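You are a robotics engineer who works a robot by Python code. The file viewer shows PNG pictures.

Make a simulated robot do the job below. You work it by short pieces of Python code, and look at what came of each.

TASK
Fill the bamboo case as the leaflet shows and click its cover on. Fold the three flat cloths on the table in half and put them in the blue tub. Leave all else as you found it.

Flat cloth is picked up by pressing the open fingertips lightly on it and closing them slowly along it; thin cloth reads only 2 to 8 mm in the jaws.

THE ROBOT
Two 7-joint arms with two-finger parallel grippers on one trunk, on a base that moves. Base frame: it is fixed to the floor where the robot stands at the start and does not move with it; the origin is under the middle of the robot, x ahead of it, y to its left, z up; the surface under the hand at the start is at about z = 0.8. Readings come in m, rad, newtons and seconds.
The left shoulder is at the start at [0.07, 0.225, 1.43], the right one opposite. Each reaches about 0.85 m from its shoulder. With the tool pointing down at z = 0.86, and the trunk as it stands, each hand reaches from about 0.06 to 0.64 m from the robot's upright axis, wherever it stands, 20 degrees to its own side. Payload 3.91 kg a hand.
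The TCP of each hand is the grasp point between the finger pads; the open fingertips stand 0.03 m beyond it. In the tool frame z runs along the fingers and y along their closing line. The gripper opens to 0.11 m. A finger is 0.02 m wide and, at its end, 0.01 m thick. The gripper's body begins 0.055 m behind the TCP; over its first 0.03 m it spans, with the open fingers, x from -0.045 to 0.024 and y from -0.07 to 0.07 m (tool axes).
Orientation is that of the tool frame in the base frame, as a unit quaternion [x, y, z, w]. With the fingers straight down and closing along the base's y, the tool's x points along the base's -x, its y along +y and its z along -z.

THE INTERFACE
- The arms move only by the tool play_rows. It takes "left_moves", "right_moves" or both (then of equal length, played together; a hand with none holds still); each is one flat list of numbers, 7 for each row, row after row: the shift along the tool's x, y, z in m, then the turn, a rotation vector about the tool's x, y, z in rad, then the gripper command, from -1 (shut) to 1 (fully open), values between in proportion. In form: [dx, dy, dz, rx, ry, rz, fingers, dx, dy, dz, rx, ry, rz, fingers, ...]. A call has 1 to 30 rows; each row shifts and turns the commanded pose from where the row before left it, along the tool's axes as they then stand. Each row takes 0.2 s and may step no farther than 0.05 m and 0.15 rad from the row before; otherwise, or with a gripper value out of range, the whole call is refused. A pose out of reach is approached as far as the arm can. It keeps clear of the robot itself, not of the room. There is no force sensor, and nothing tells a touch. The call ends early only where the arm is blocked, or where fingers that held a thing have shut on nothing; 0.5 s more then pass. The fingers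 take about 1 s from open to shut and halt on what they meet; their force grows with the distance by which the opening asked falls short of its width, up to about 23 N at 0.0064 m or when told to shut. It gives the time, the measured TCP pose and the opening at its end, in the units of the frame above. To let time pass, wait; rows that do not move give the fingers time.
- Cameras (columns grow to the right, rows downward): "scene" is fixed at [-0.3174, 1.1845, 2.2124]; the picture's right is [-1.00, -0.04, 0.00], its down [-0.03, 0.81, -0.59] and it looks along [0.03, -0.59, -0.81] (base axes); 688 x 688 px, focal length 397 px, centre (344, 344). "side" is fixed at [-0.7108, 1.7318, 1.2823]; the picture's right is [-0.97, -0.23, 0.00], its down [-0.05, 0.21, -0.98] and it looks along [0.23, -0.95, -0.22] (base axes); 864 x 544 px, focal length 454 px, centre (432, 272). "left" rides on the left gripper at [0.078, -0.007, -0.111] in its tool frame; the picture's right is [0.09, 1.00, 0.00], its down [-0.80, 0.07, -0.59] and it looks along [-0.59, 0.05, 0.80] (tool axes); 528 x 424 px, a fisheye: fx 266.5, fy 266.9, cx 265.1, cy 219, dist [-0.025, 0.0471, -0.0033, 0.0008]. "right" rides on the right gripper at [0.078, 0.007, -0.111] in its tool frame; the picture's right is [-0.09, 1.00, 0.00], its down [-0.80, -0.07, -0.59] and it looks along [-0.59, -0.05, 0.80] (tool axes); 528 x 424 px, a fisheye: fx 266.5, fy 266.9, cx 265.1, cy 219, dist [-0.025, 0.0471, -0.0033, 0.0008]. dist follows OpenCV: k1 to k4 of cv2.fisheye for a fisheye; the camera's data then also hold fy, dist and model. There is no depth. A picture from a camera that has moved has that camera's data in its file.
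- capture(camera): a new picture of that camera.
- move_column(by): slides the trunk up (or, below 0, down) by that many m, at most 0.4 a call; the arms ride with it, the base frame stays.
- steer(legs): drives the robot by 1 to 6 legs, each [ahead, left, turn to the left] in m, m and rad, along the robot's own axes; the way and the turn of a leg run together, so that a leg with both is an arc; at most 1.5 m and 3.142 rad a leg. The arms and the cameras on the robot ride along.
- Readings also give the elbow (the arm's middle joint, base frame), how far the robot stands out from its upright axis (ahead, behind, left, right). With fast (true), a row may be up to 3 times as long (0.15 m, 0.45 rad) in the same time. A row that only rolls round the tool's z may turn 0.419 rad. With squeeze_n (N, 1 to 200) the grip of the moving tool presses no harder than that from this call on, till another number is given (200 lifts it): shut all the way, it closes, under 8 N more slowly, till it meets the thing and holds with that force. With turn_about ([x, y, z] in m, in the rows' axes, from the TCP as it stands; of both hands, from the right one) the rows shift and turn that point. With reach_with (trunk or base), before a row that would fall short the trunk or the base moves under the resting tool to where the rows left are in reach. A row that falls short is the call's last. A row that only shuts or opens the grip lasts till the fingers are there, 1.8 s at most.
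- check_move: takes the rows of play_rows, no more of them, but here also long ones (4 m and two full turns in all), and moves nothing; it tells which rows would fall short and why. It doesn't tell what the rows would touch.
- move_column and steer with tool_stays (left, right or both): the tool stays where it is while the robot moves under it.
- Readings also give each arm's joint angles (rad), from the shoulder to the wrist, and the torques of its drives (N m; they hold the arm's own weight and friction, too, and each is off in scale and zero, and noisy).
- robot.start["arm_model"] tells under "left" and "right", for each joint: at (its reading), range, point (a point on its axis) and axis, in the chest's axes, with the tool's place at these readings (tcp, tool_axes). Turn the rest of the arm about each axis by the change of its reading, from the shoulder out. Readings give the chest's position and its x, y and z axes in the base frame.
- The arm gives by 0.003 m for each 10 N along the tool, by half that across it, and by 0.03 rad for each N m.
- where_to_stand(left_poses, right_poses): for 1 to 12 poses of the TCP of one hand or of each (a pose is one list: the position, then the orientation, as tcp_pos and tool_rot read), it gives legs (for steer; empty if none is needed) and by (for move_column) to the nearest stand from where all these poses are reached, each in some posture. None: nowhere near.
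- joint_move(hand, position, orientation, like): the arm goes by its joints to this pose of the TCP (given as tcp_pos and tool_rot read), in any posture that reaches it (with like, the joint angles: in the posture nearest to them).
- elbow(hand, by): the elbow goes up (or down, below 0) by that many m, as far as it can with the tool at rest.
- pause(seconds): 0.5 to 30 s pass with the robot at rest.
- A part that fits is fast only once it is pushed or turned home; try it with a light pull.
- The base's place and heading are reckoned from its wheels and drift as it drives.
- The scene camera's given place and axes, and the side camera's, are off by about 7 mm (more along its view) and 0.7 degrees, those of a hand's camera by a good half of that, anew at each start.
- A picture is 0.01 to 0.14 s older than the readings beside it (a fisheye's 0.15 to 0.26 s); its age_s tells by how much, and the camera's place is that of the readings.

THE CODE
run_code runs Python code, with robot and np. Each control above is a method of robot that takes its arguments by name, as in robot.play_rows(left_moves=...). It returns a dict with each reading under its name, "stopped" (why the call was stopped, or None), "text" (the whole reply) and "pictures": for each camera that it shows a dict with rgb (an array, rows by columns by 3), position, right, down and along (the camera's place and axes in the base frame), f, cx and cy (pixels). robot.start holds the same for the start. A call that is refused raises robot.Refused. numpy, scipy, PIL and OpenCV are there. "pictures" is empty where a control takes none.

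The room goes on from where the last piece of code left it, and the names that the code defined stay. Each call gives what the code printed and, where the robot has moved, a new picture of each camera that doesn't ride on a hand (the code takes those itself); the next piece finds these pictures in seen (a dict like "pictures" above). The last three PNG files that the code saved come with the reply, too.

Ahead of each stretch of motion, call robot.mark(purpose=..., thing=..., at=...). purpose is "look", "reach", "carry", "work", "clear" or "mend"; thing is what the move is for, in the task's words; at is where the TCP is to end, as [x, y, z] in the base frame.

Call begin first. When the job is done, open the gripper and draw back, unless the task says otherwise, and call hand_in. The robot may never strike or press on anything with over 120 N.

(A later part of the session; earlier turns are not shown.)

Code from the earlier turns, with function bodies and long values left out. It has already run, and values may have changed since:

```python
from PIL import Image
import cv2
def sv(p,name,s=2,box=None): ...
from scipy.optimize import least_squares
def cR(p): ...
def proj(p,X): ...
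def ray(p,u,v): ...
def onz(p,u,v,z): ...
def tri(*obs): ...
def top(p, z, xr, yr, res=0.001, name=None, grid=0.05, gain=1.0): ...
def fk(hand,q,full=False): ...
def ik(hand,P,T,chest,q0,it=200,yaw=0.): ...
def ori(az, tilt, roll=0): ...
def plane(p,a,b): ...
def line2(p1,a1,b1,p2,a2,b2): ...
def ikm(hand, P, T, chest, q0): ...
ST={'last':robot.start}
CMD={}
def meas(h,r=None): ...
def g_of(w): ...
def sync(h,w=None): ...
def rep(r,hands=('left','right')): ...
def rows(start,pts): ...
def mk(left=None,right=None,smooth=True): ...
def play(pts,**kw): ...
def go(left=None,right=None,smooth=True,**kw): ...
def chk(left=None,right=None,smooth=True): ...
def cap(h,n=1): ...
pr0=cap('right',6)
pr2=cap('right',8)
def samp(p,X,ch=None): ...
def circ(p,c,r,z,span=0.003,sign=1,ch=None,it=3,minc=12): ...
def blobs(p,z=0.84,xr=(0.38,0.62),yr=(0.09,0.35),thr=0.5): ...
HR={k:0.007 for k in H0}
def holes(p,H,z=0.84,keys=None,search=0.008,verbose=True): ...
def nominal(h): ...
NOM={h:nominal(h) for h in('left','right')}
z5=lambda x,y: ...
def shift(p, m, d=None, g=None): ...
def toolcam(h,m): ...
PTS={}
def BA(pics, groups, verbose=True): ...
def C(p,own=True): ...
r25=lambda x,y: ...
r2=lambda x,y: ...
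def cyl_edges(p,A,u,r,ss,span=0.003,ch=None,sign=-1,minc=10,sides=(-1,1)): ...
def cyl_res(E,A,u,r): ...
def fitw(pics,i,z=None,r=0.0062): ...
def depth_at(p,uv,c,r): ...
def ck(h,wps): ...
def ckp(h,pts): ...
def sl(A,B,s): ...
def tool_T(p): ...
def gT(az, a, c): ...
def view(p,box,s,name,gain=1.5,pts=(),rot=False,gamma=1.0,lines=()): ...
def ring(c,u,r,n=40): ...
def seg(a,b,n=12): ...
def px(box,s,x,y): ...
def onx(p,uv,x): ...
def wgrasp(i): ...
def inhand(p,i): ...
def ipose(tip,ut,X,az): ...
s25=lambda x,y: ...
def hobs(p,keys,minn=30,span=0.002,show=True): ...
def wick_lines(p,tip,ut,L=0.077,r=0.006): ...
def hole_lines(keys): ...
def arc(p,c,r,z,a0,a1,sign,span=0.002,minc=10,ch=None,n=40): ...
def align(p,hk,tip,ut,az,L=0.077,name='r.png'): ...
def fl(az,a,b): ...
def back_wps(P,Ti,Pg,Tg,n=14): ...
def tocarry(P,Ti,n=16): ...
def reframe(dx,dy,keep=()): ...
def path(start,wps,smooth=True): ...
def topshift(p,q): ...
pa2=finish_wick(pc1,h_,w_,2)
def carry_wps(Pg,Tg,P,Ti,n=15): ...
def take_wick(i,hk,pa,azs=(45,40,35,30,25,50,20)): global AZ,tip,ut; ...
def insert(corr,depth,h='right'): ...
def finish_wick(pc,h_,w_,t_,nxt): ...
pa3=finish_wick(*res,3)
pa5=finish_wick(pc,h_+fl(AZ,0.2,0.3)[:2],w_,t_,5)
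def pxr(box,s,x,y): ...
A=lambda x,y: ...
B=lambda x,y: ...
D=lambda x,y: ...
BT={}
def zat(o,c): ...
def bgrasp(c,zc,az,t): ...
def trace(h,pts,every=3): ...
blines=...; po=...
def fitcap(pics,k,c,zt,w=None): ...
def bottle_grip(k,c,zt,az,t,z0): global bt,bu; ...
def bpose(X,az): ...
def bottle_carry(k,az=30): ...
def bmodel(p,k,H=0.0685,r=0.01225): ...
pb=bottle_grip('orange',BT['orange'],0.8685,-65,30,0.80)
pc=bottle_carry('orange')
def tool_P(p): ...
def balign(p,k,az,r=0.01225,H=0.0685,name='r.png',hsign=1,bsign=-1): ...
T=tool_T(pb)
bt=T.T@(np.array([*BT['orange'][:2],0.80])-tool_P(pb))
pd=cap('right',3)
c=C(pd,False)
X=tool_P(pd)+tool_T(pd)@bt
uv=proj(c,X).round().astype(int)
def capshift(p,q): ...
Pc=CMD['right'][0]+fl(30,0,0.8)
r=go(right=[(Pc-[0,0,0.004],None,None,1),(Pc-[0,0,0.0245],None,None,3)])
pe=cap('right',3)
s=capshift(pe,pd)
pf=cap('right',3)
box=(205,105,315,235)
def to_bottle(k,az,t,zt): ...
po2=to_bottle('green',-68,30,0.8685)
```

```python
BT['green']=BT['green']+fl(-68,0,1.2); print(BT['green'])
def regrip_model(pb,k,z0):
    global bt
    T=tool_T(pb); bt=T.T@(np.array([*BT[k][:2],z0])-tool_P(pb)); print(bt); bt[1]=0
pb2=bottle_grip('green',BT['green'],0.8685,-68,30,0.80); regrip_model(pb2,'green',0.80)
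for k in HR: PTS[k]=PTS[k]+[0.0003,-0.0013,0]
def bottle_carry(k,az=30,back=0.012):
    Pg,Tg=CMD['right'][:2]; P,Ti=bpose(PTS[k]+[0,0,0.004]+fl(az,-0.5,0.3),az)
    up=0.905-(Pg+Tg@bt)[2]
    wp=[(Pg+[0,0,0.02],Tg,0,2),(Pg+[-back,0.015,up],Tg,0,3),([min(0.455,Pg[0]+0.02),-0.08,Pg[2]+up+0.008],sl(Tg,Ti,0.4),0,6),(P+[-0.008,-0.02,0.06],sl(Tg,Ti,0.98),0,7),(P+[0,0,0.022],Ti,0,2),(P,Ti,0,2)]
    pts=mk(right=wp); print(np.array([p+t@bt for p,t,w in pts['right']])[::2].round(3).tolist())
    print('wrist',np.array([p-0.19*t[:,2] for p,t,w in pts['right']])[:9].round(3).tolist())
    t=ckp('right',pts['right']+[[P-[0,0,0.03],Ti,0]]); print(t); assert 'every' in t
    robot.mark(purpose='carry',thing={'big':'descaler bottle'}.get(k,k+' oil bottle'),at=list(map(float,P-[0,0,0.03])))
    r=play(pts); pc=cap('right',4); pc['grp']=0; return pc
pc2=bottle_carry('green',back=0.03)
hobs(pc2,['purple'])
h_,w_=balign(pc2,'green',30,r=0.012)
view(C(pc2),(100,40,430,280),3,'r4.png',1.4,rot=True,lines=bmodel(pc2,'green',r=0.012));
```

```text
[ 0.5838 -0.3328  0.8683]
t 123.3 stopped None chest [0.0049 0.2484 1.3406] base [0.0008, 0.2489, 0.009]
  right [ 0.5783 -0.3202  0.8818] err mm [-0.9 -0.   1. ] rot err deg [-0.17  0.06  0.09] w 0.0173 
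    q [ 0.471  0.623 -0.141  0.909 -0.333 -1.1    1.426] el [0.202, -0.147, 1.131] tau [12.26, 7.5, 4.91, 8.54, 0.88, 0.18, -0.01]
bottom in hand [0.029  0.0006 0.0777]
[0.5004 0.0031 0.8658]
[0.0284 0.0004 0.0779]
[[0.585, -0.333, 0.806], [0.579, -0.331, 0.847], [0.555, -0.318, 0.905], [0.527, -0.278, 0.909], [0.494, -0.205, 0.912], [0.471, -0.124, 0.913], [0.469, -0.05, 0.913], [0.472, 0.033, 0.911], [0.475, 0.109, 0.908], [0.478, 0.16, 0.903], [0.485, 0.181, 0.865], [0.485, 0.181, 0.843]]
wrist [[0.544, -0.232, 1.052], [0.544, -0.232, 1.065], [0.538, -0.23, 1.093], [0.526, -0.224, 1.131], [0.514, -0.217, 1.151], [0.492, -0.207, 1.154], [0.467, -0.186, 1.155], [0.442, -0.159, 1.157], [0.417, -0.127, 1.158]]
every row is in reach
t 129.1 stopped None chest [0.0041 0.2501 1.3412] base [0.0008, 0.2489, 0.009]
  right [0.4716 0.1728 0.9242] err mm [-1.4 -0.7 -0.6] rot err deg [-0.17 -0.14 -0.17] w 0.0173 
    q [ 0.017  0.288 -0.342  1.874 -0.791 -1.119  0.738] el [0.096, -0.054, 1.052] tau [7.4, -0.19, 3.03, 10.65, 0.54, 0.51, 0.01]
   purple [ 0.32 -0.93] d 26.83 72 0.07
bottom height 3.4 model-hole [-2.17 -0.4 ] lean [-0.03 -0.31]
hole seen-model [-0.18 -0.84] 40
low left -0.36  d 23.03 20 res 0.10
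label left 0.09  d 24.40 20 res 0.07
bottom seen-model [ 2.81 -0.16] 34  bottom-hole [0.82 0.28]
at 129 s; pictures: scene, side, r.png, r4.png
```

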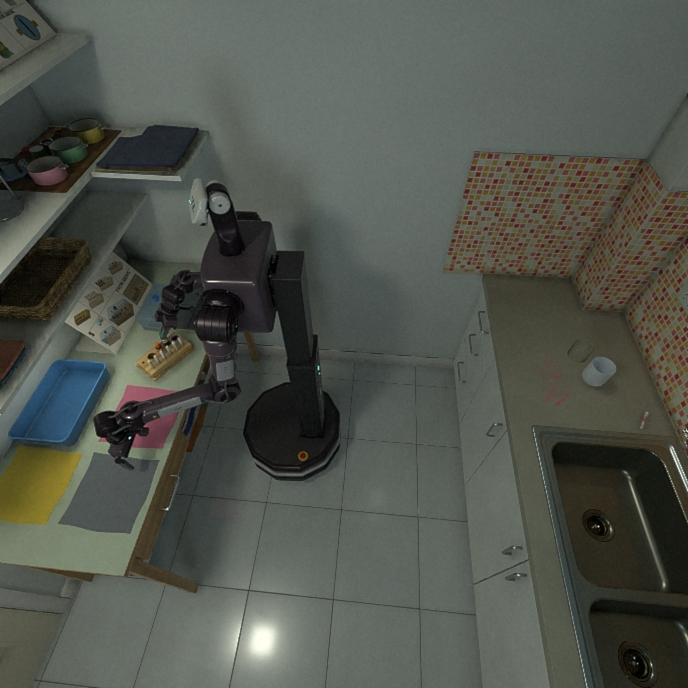

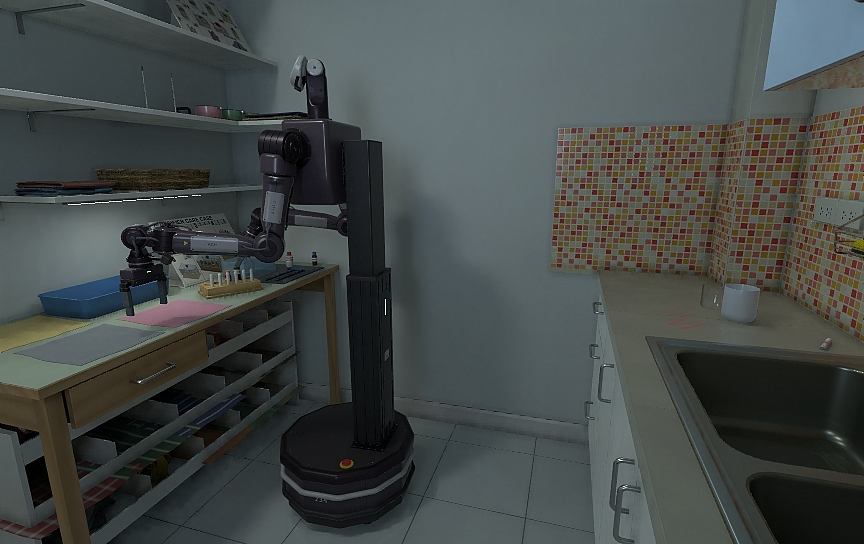

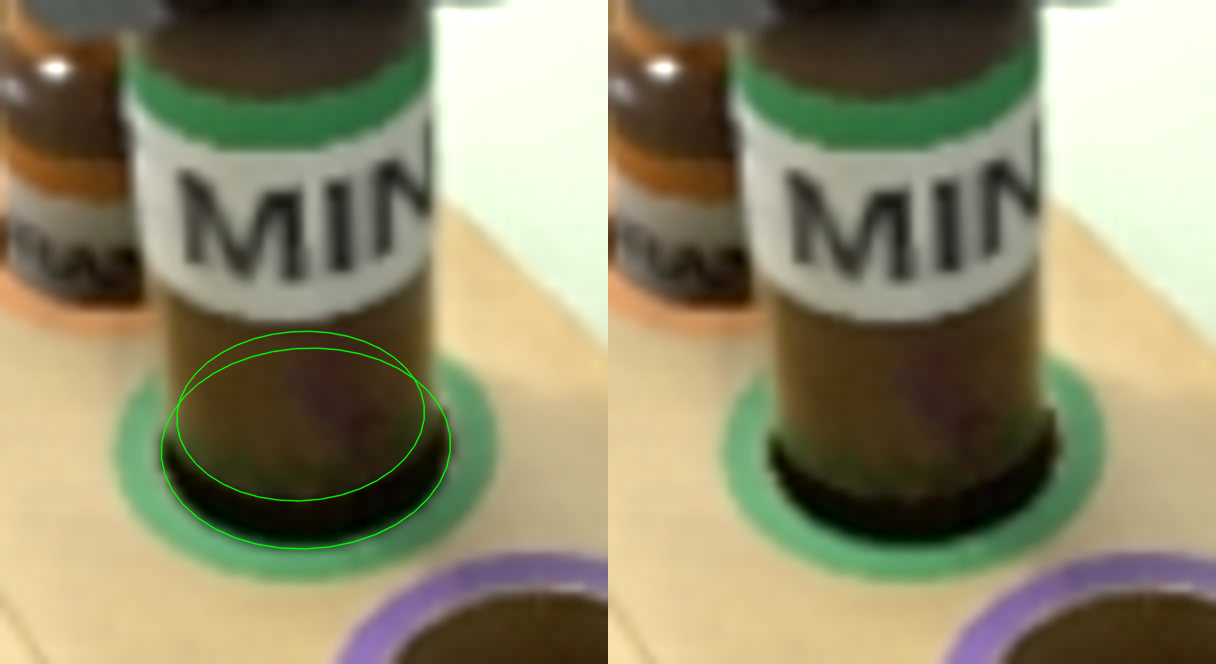

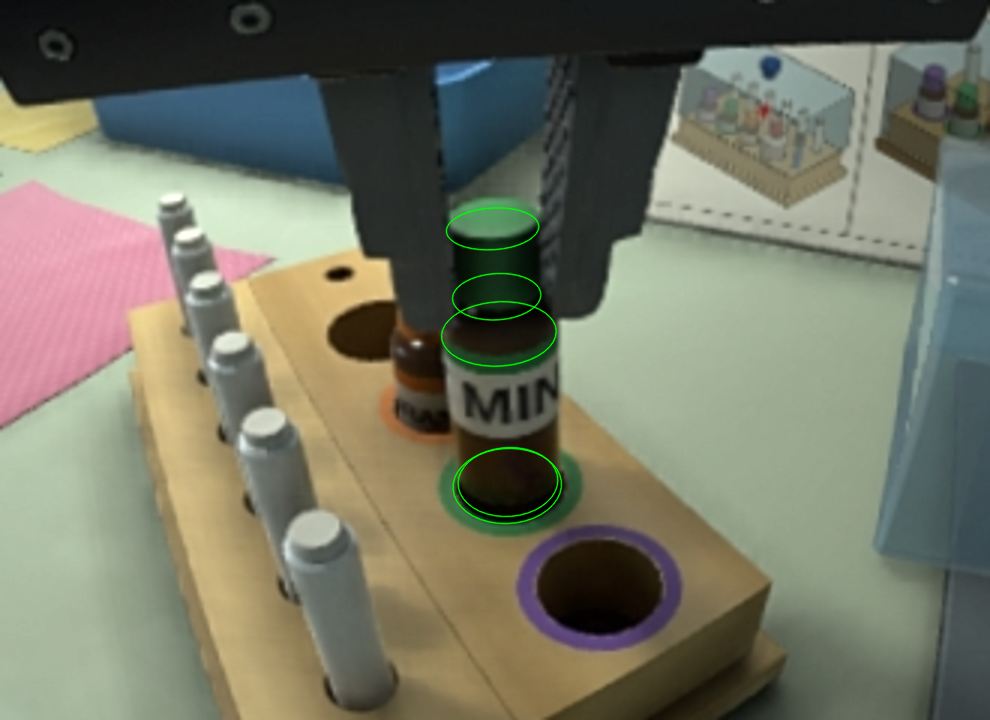

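```python
def finish_bottle(k,pc,corr,depth):
    ok,pe=insert(corr,depth); s=capshift(pe,pc); print(ok,s); hobs(pe,['purple','brush'])
    box=(205,105,315,235); a=view(C(pe),box,4,None,2,rot=True,gamma=0.8)
    e=meas('right')[0]-CMD['right'][0]
    if ST['last']['stopped'] or e[2]>0.002 or np.abs(s[0]).max()>1: Image.fromarray(a).save('r4.png'); return None
    robot.mark(purpose='clear',thing={'big':'descaler bottle'}.get(k,k+' oil bottle'),at=list(map(float,CMD['right'][0]+[0,0,0.04])))
    go(right=[(None,None,0.034,1)])
    pf=cap('right',3); pf['grp']=0
    Image.fromarray(np.hstack([a,view(C(pf),box,4,None,2,rot=True,gamma=0.8)])).save('r4.png'); return pf
pf2=finish_bottle('green',pc2,fl(30,0,0),0.0308)
assert pf2 is not None
po3=to_bottle('purple',-60,30,0.8685)
view(C(po3),(160,70,370,250),4,'r.png',1.6,lines=blines(BT['purple'],0.8685,0.012),rot=True)
cp=fitcap([C(po3),C(pa5),C(po)],'purple',BT['purple'],0.8685); print(BT['purple'])
```

```text
t 130.5 stopped None chest [0.0039 0.25   1.3413] base [0.0008, 0.2489, 0.009]
  right [0.4712 0.1729 0.8939] err mm [-1.8 -0.6 -0.1] rot err deg [-0.14 -0.24 -0.18] w 0.0173 
    q [ 0.023  0.353 -0.435  1.812 -0.634 -1.033  0.679] el [0.097, -0.071, 1.057] tau [7.26, 0.7, 3.84, 9.5, 0.56, 0.79, -0.07]
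True (array([0, 0]), np.float32(0.8772762))
   purple [-0.25  0.15] d 26.66 71 0.07
   brush [-1.1  -0.73] d 10.25 62 0.19
t 131.2 stopped None chest [0.0041 0.2501 1.3412] base [0.0008, 0.2489, 0.009]
  right [0.4712 0.1722 0.8929] err mm [-1.8 -1.3 -1.1] rot err deg [-0.22 -0.04 -0.06] w 0.0343 
    q [ 0.021  0.353 -0.433  1.81  -0.637 -1.03   0.679] el [0.097, -0.071, 1.057] tau [8.21, 0.58, 3.07, 10.86, 0.68, 0.52, -0.05]
every row is in reach
t 135.8 stopped None chest [0.0034 0.2488 1.3411] base [0.0008, 0.2489, 0.009]
  right [ 0.392  -0.2855  0.9167] err mm [-1.  -0.6  0.8] rot err deg [-0.26 -0.1  -0.05] w 0.0343 
    q [-0.328  0.403  0.504  1.81  -0.471 -1.236  1.236] el [0.002, -0.102, 1.078] tau [4.15, 6.79, 5.45, 10.15, 0.89, 0.49, -0.03]
[0.48, 0.26, 0.49, 0.57]
purple [ 0.4093 -0.3145] d 17.88 [16, 16, 16] [-1.46, 0.18, 0.02]
[ 0.4096 -0.3138  0.8683]
at 136 s; pictures: scene, side, r4.png, r.png
```

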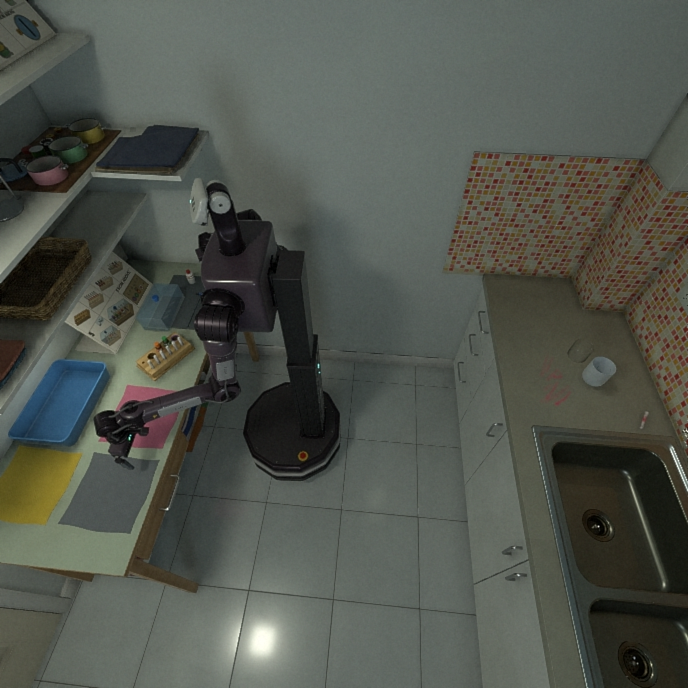

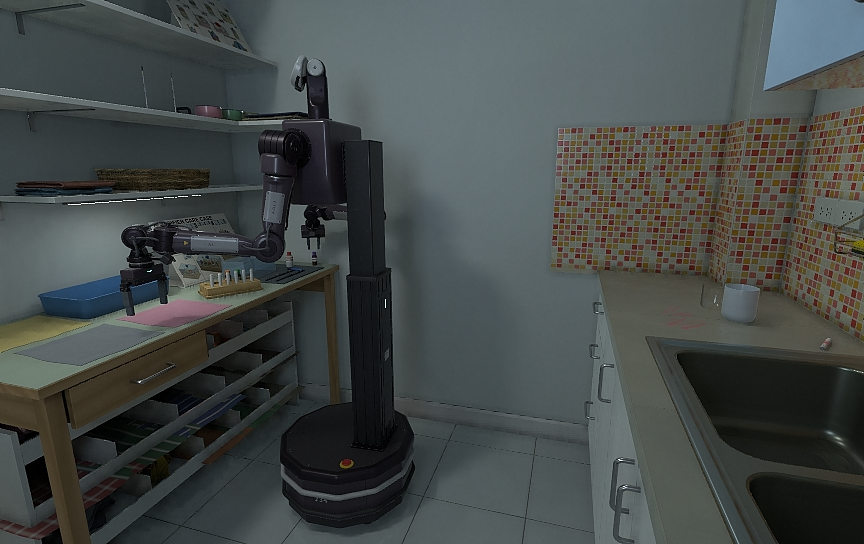

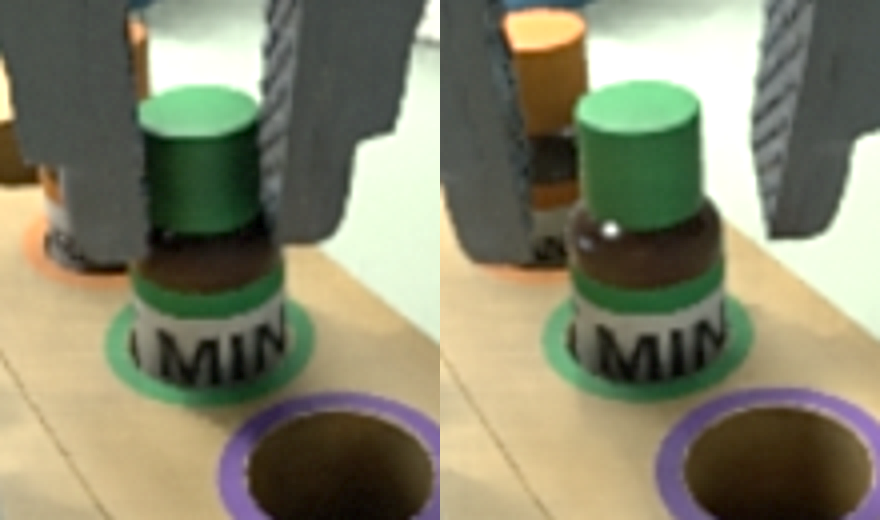

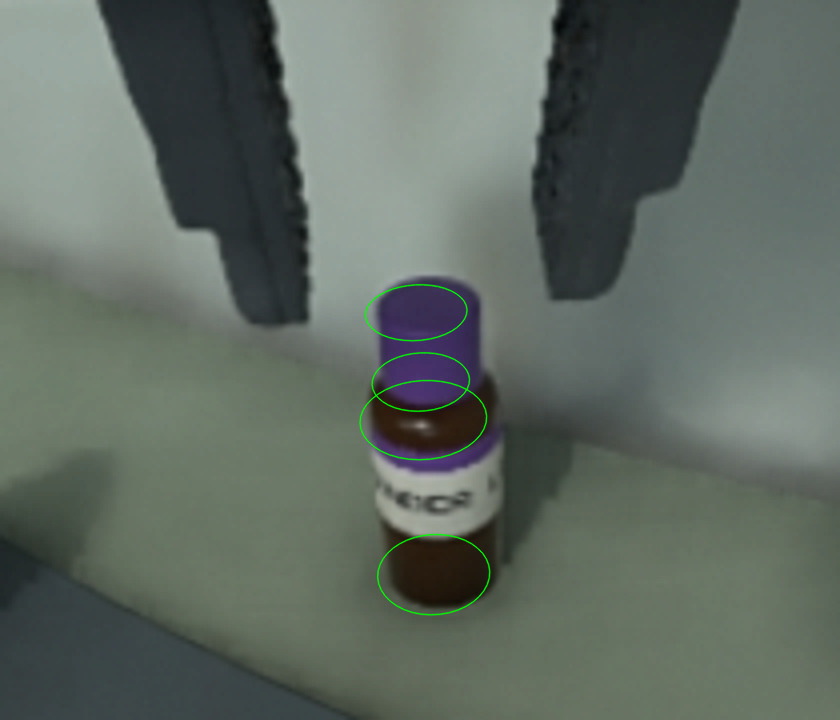

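```python
BT['purple']=BT['purple']+fl(-60,0.8,-1.7); print(BT['purple'])
pb3=bottle_grip('purple',BT['purple'],0.869,-60,30,0.8007); regrip_model(pb3,'purple',0.8007)
pc3=bottle_carry('purple',back=0.0)
h_,w_=balign(pc3,'purple',30,r=0.012)
view(C(pc3),(100,40,430,280),3,'r4.png',1.4,rot=True,lines=bmodel(pc3,'purple',r=0.012));
```

```text
[ 0.4086 -0.3153  0.8683]
t 137.4 stopped None chest [0.0035 0.2486 1.3405] base [0.0008, 0.2489, 0.009]
  right [ 0.4019 -0.3037  0.8817] err mm [-0.7 -0.3  0.5] rot err deg [-0.17 -0.16 -0.02] w 0.0175 
    q [-0.305  0.489  0.424  1.658 -0.412 -1.127  1.258] el [0.011, -0.124, 1.086] tau [4.71, 6.93, 6.29, 8.96, 0.83, 0.35, -0.05]
bottom in hand [ 0.0291 -0.0001  0.0768]
[ 0.5024 -0.0003  0.8646]
[ 0.0287 -0.0003  0.0769]
[[0.409, -0.315, 0.807], [0.409, -0.313, 0.848], [0.409, -0.3, 0.905], [0.416, -0.251, 0.91], [0.426, -0.167, 0.912], [0.435, -0.086, 0.913], [0.442, -0.015, 0.912], [0.448, 0.054, 0.91], [0.453, 0.11, 0.906], [0.46, 0.143, 0.887], [0.463, 0.15, 0.852]]
wrist [[0.355, -0.221, 1.053], [0.355, -0.221, 1.066], [0.355, -0.219, 1.093], [0.355, -0.214, 1.13], [0.355, -0.206, 1.15], [0.348, -0.195, 1.153], [0.343, -0.171, 1.155], [0.34, -0.138, 1.157], [0.338, -0.103, 1.158]]
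every row is in reach
t 143.4 stopped None chest [0.0041 0.2496 1.3404] base [0.0008, 0.2489, 0.009]
  right [0.4502 0.1433 0.9239] err mm [-1.3  0.4 -0.1] rot err deg [-0.31 -0.3  -0.08] w 0.0175 
    q [ 0.257  0.726 -0.712  1.962 -0.838 -0.876  1.262] el [0.147, -0.164, 1.119] tau [8.02, 2.11, 6.94, 8.21, 1.12, 0.16, -0.08]
bottom height 3.9 model-hole [-1.4   0.34] lean [ 0.03 -0.51]
hole seen-model [-0.64  0.81] 40
low left -0.71  d 23.58 20 res 0.12
label left -0.19  d 25.12 20 res 0.12
bottom seen-model [-0.07  0.1 ] 25  bottom-hole [-0.84 -0.37]
at 143 s; pictures: scene, side, r.png, r4.png
```

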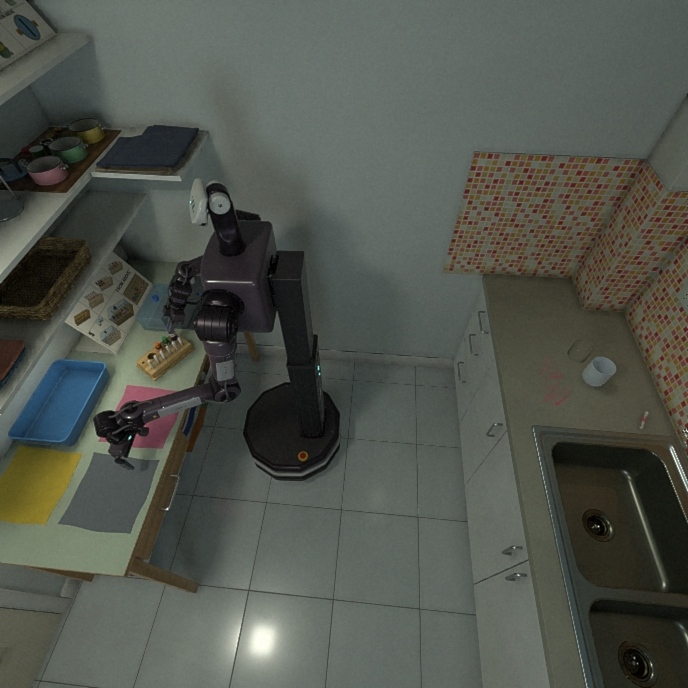

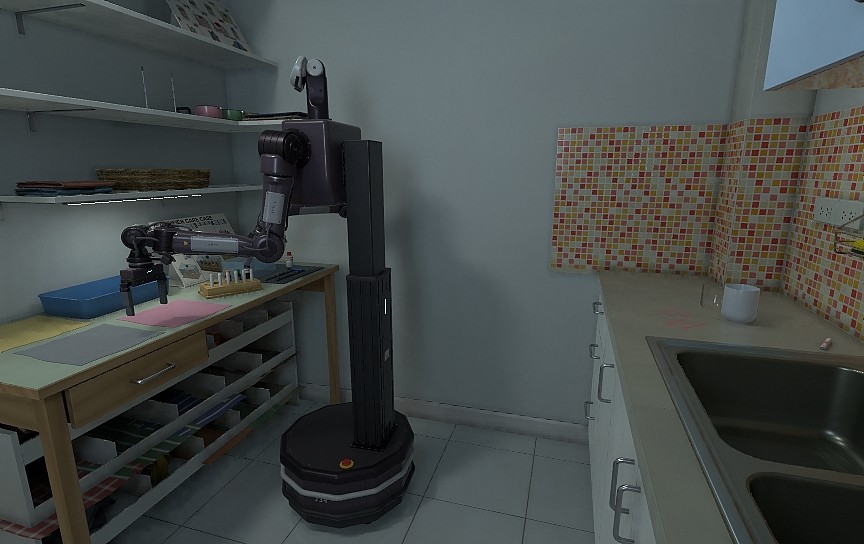

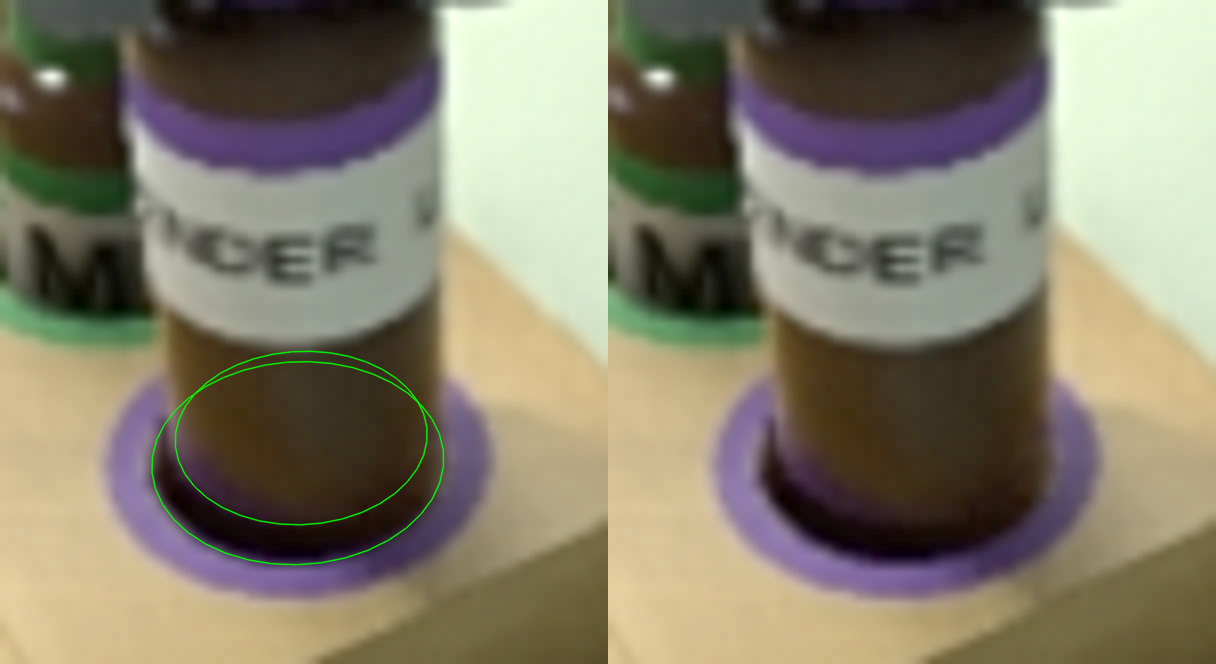

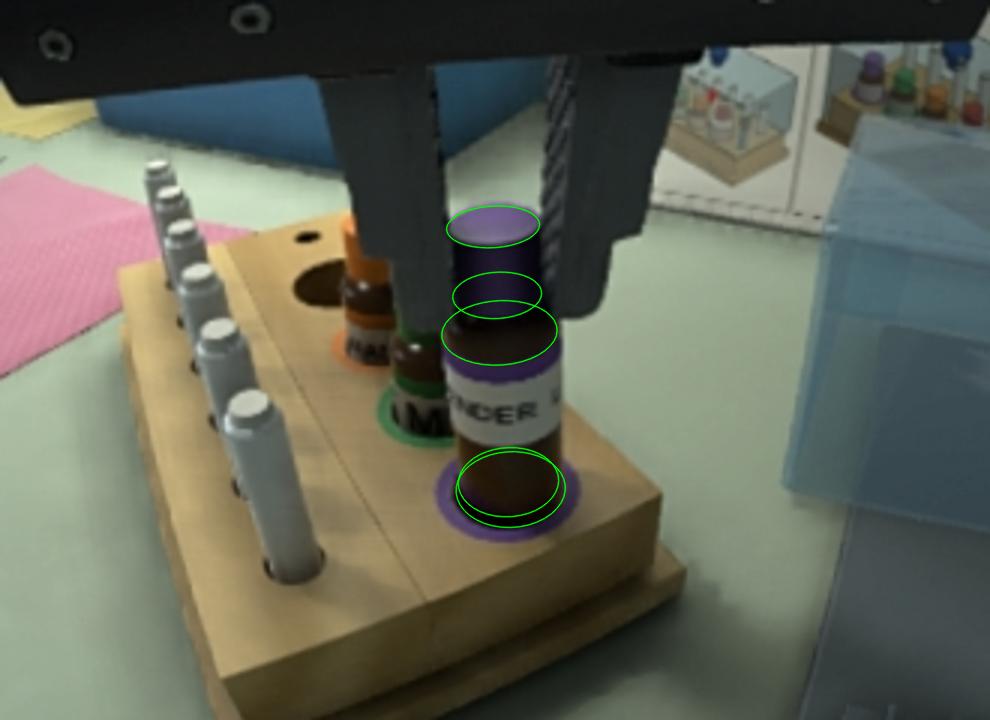

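```python
e0=meas('right')[0]-CMD['right'][0]
Pc=CMD['right'][0]+fl(30,1.1,1.2)
go(right=[(Pc-[0,0,0.001],None,None,1),(Pc-[0,0,0.008],None,None,2)])
pd=cap('right',3); pd['grp']=0; s=capshift(pd,pc3); e=meas('right')[0]-CMD['right'][0]; print(s,e-e0)
assert e[2]-e0[2]<0.0012 and np.abs(s[0]).max()==0
pf3=finish_bottle('purple',pd,fl(30,0,0),0.023)
assert pf3 is not None
po4=to_bottle('big',-50,30,0.879)
view(C(po4),(160,70,370,250),4,'r.png',1.6,lines=[ring([*BT['big'][:2],z],[0,0,1],rr) for z,rr in((0.879,0.009),(0.8635,0.009),(0.8065,0.017),(0.853,0.017))],rot=True)
cp=fitcap([C(po4),C(po),C(po2),C(pa5)],'big',BT['big'],0.879); print(BT['big'])
```

```text
t 144.7 stopped None chest [0.0041 0.2496 1.3404] base [0.0008, 0.2489, 0.009]
  right [0.4509 0.1446 0.916 ] err mm [-1.   0.1  0. ] rot err deg [-0.34 -0.16 -0.1 ] w 0.0175 
    q [ 0.253  0.723 -0.73   1.943 -0.798 -0.873  1.23 ] el [0.146, -0.163, 1.118] tau [8.56, 2.6, 6.76, 8.44, 1.14, 0.49, -0.14]
(array([0, 0]), np.float32(0.9987121)) [ 0.0003 -0.0003  0.0001]
t 146.0 stopped None chest [0.0039 0.2496 1.3405] base [0.0008, 0.2489, 0.009]
  right [0.4506 0.144  0.8937] err mm [-1.3 -0.5  0.7] rot err deg [-0.31 -0.27 -0.11] w 0.0175 
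    q [ 0.237  0.724 -0.775  1.894 -0.679 -0.845  1.141] el [0.142, -0.163, 1.117] tau [7.36, 2.8, 5.6, 8.02, 0.9, 0.56, -0.1]
True (array([0, 0]), np.float32(0.97348046))
t 146.7 stopped None chest [0.0042 0.2497 1.3404] base [0.0008, 0.2489, 0.009]
  right [0.4503 0.1442 0.8926] err mm [-1.6 -0.3 -0.4] rot err deg [-0.31 -0.27 -0.11] w 0.0335 
    q [ 0.236  0.724 -0.777  1.894 -0.675 -0.845  1.14 ] el [0.142, -0.163, 1.117] tau [8.47, 1.91, 6.68, 8.17, 0.87, 0.4, -0.04]
every row is in reach
t 150.7 stopped None chest [0.0042 0.2487 1.3413] base [0.0008, 0.2489, 0.009]
  right [ 0.4778 -0.208   0.9273] err mm [-1.1 -0.9  0.9] rot err deg [-0.23 -0.12 -0.17] w 0.0335 
    q [ 0.093  1.011 -0.262  1.681 -1.023 -0.995  2.302] el [0.108, -0.226, 1.18] tau [7.9, 8.67, 9.41, 5.65, 0.85, -0.29, -0.01]
[0.51, 0.26, 0.49, 0.55]
big [ 0.5005 -0.2332] d 18.47 [16, 16, 13, 16] [-0.43, -0.0, 0.13, 0.61]
[ 0.5003 -0.2326  0.8789]
at 151 s; pictures: scene, side, r4.png, r.png
```

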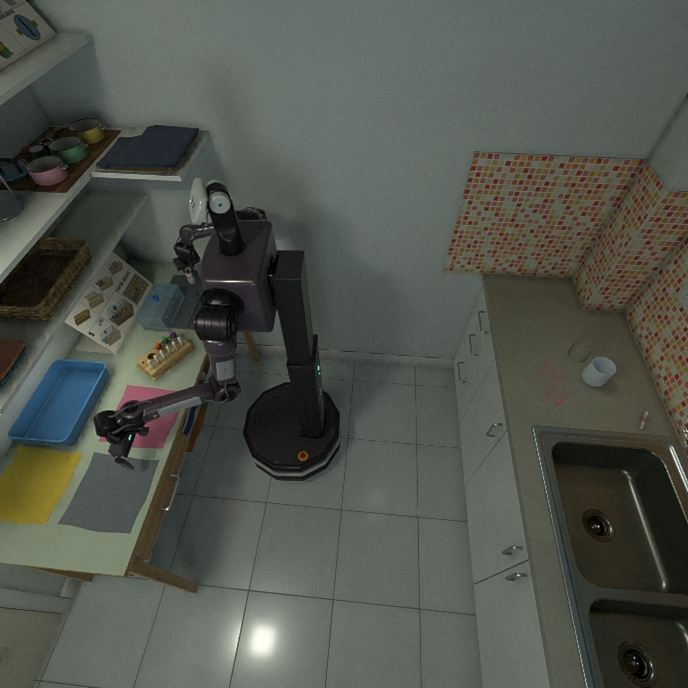

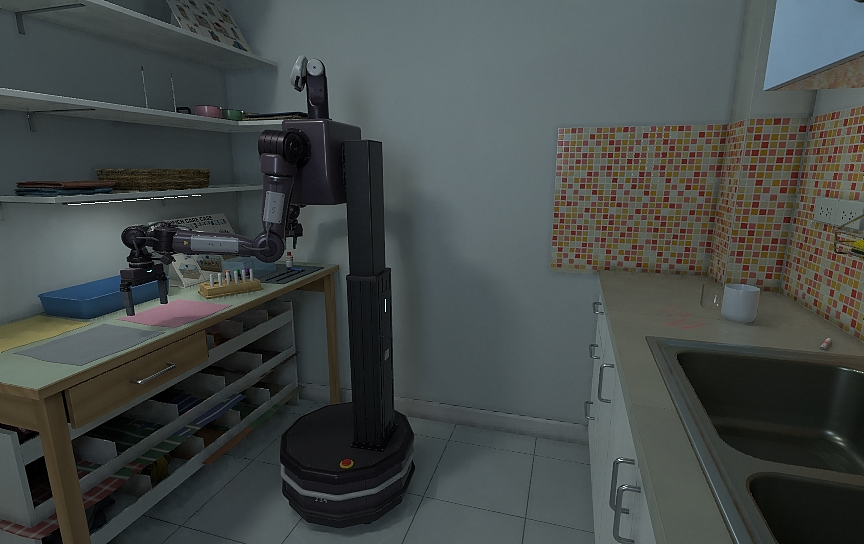

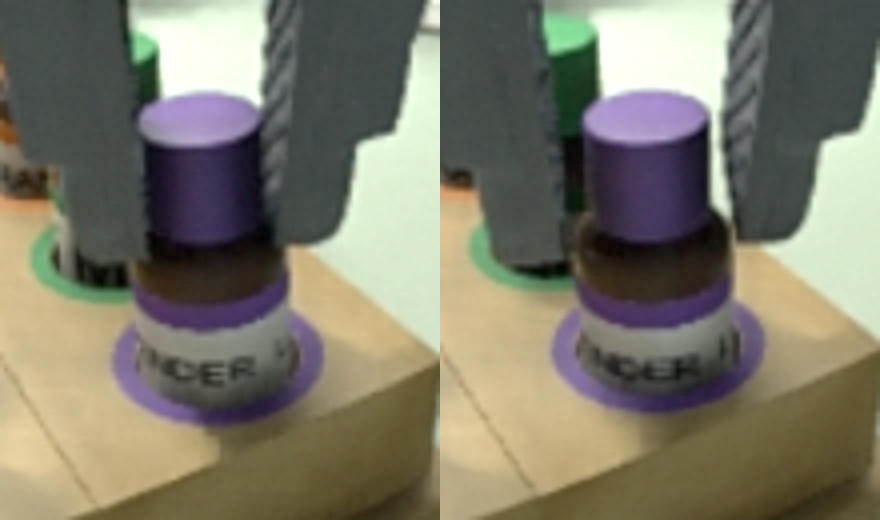

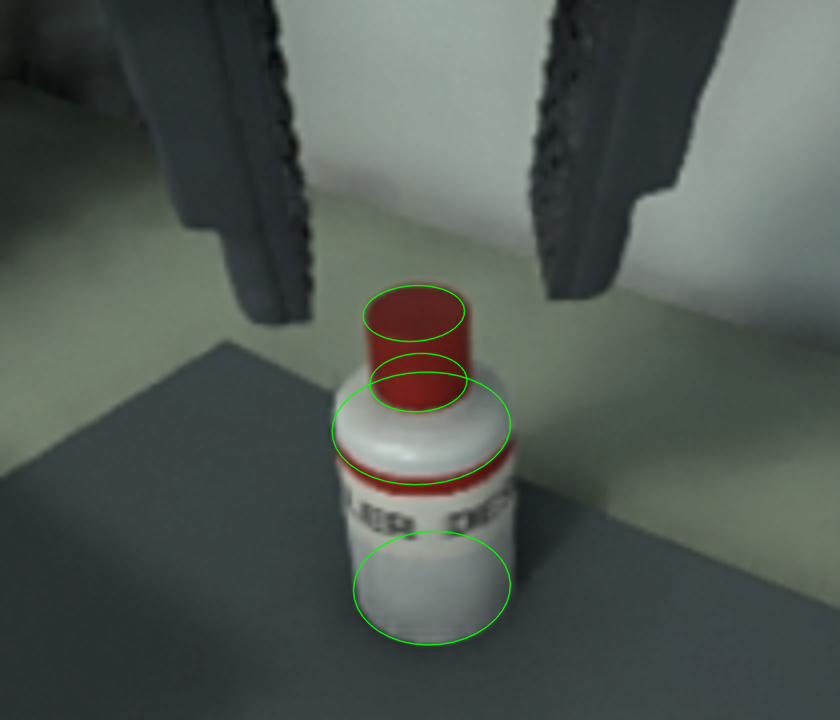

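```python
BT['big']=np.array([0.5001,-0.2334,0.879])
pb4=bottle_grip('big',BT['big'],0.8822,-50,30,0.8067); regrip_model(pb4,'big',0.8067)
PTS['big']=PTS['big']+[-0.0007,0.0003,0]
pc4=bottle_carry('big',back=0.012)
h_,w_=balign(pc4,'big',30,r=0.0168,bsign=-1)
view(C(pc4),(100,40,430,280),3,'r4.png',1.4,rot=True,lines=bmodel(pc4,'big',H=0.0723,r=0.0168));
```

```text
t 153.5 stopped None chest [0.0043 0.2484 1.3413] base [0.0008, 0.2489, 0.009]
  right [ 0.4911 -0.2236  0.8954] err mm [-1.3 -1.   1. ] rot err deg [-0.21 -0.09 -0.12] w 0.0175 
    q [ 0.133  0.991 -0.351  1.555 -0.84  -0.948  2.145] el [0.114, -0.222, 1.175] tau [8.78, 8.08, 9.02, 5.11, 1.0, -0.46, -0.1]
bottom in hand [0.033  0.0008 0.0834]
[0.5015 0.0022 0.8651]
[0.0326 0.0006 0.0834]
[[0.501, -0.233, 0.813], [0.499, -0.231, 0.852], [0.489, -0.218, 0.905], [0.481, -0.188, 0.91], [0.472, -0.14, 0.912], [0.468, -0.084, 0.913], [0.476, -0.01, 0.913], [0.492, 0.084, 0.911], [0.511, 0.172, 0.908], [0.524, 0.227, 0.903], [0.532, 0.248, 0.865], [0.532, 0.248, 0.843]]
wrist [[0.431, -0.15, 1.066], [0.431, -0.15, 1.079], [0.429, -0.148, 1.105], [0.424, -0.142, 1.139], [0.419, -0.135, 1.158], [0.408, -0.13, 1.161], [0.397, -0.119, 1.163], [0.386, -0.105, 1.164], [0.376, -0.088, 1.165]]
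every row is in reach
t 159.3 stopped None chest [0.0049 0.2503 1.3409] base [0.0008, 0.2489, 0.009]
  right [0.5186 0.2408 0.9325] err mm [-1.6 -0.1  0.9] rot err deg [-0.33 -0.47 -0.22] w 0.0175 
    q [ 0.686  0.466 -1.051  1.639 -0.881 -0.878  1.471] el [0.255, -0.093, 1.134] tau [12.2, 0.0, 8.8, 7.47, 1.06, 0.26, -0.06]
bottom height 5.0 model-hole [-1.62 -0.15] lean [ 0.15 -0.56]
hole seen-model [ 0.44 -0.33] 23
low left 0.10  d 32.52 20 res 0.07
label left 0.42  d 34.13 20 res 0.11
bottom seen-model [-0.43  0.61] 30  bottom-hole [-2.48  0.79]
at 159 s; pictures: scene, side, r.png, r4.png
```

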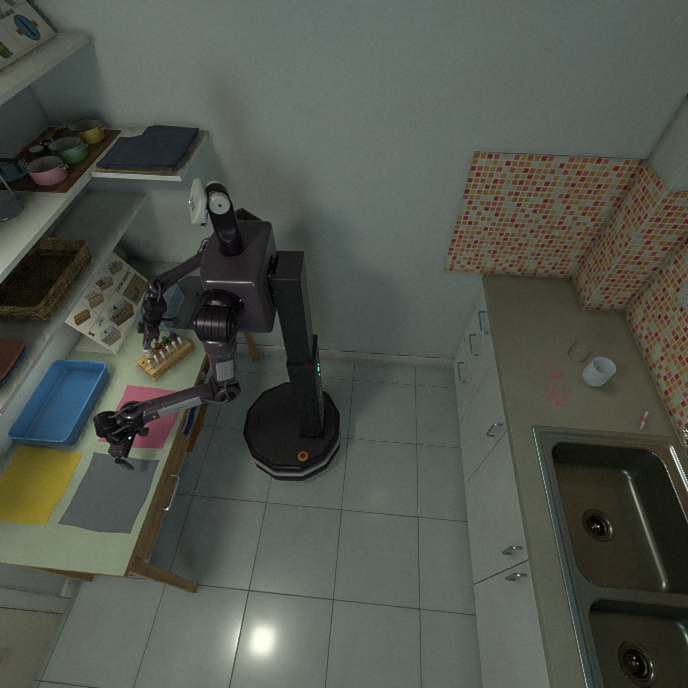

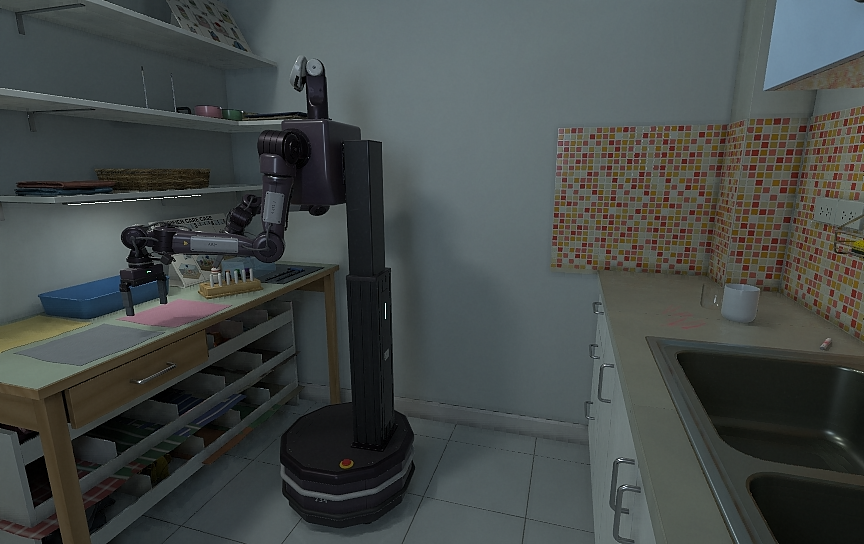

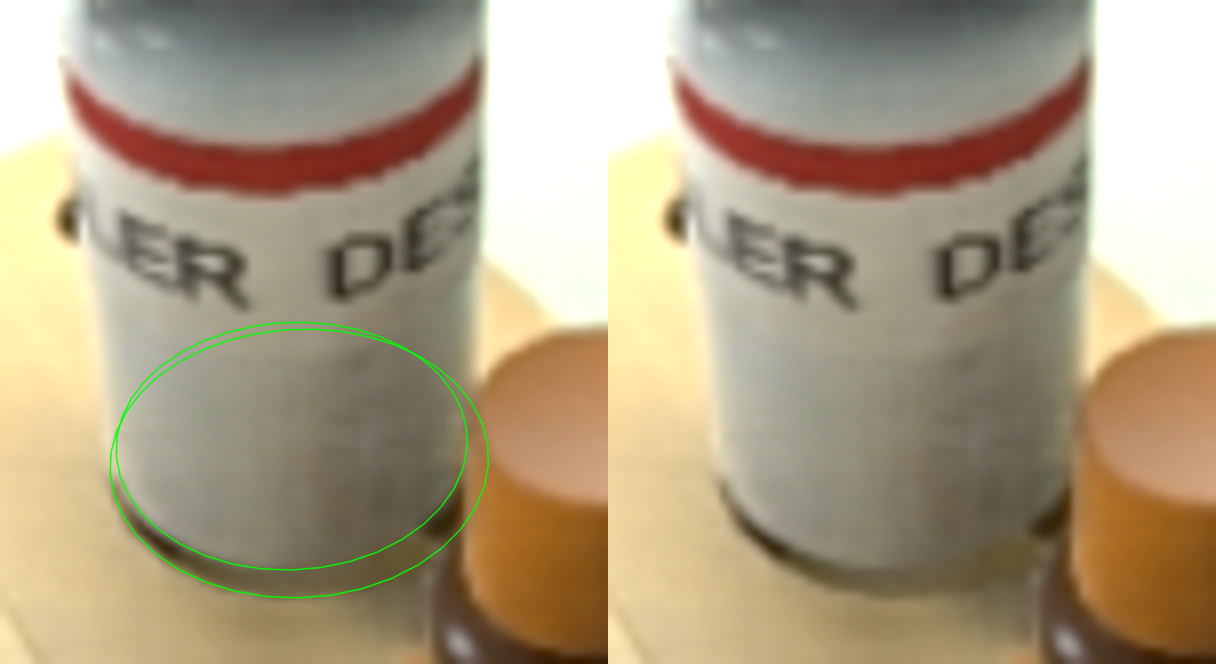

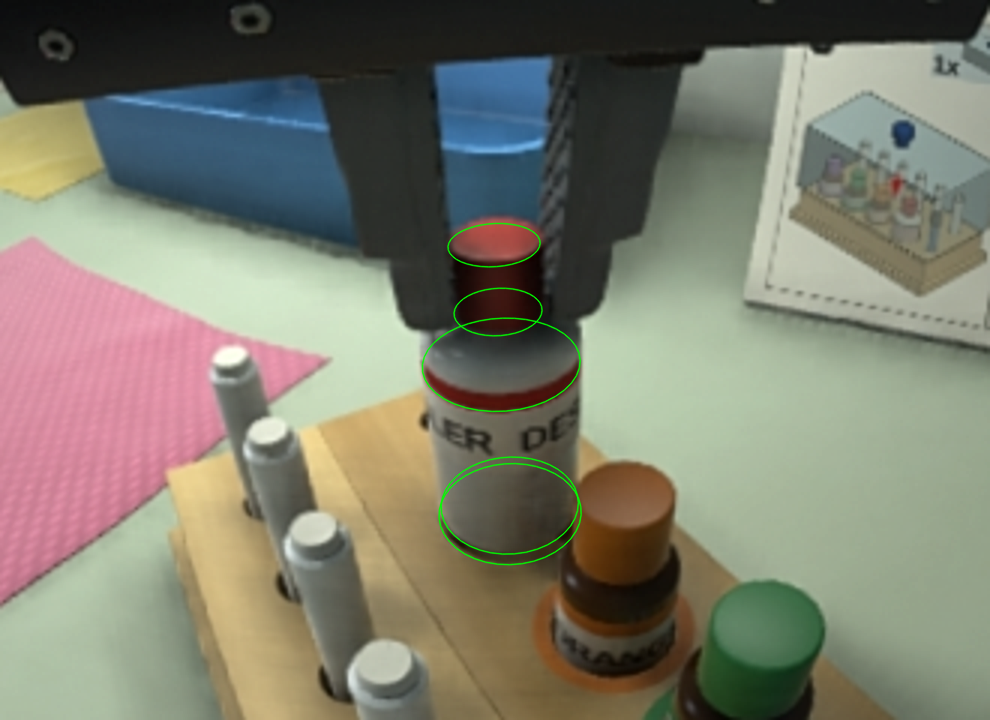

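```python
e0=meas('right')[0]-CMD['right'][0]
Pc=CMD['right'][0]+fl(30,2.1,-0.3)
go(right=[(Pc-[0,0,0.0015],None,None,1),(Pc-[0,0,0.009],None,None,2)])
pd=cap('right',3); pd['grp']=0; s=capshift(pd,pc4); e=meas('right')[0]-CMD['right'][0]; print(s,e-e0)
view(C(pd),(205,95,315,215),6,'r.png',1.8,rot=True,gamma=0.8)
assert e[2]-e0[2]<0.0012 and np.abs(s[0]).max()==0
pf4=finish_bottle('big',pd,fl(30,0,0),0.022)
view(C(pf4),(100,0,430,280),3,'r.png',1.4,rot=True);
```

```text
t 160.4 stopped None chest [0.0049 0.2504 1.3409] base [0.0008, 0.2489, 0.009]
  right [0.5209 0.2415 0.9233] err mm [-1.3 -0.2  0.7] rot err deg [-0.33 -0.47 -0.22] w 0.0175 
    q [ 0.684  0.463 -1.07   1.614 -0.838 -0.866  1.44 ] el [0.254, -0.092, 1.133] tau [12.21, -0.02, 8.26, 7.57, 1.07, 0.32, -0.11]
(array([0, 0]), np.float32(0.9946422)) [ 0.0003 -0.0001 -0.0002]
t 161.7 stopped None chest [0.0049 0.2503 1.3409] base [0.0008, 0.2489, 0.009]
  right [0.5214 0.2409 0.9012] err mm [-0.8 -0.8  0.6] rot err deg [-0.33 -0.47 -0.22] w 0.0175 
    q [ 0.672  0.463 -1.114  1.571 -0.742 -0.838  1.377] el [0.251, -0.092, 1.13] tau [11.8, -0.14, 8.16, 8.03, 1.12, 0.25, -0.05]
True (array([0, 0]), np.float32(0.97413075))
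   brush [-1.66 -1.94] d 11.86 28 0.10
t 162.5 stopped None chest [0.0048 0.2503 1.3409] base [0.0008, 0.2489, 0.009]
  right [0.5213 0.2413 0.9016] err mm [-0.9 -0.4  1. ] rot err deg [-0.36 -0.34 -0.24] w 0.0335 
    q [ 0.672  0.461 -1.112  1.571 -0.745 -0.84   1.377] el [0.252, -0.091, 1.13] tau [11.88, -0.14, 8.09, 7.24, 1.06, 0.25, -0.09]
at 163 s; pictures: scene, side, r4.png, r.png
```

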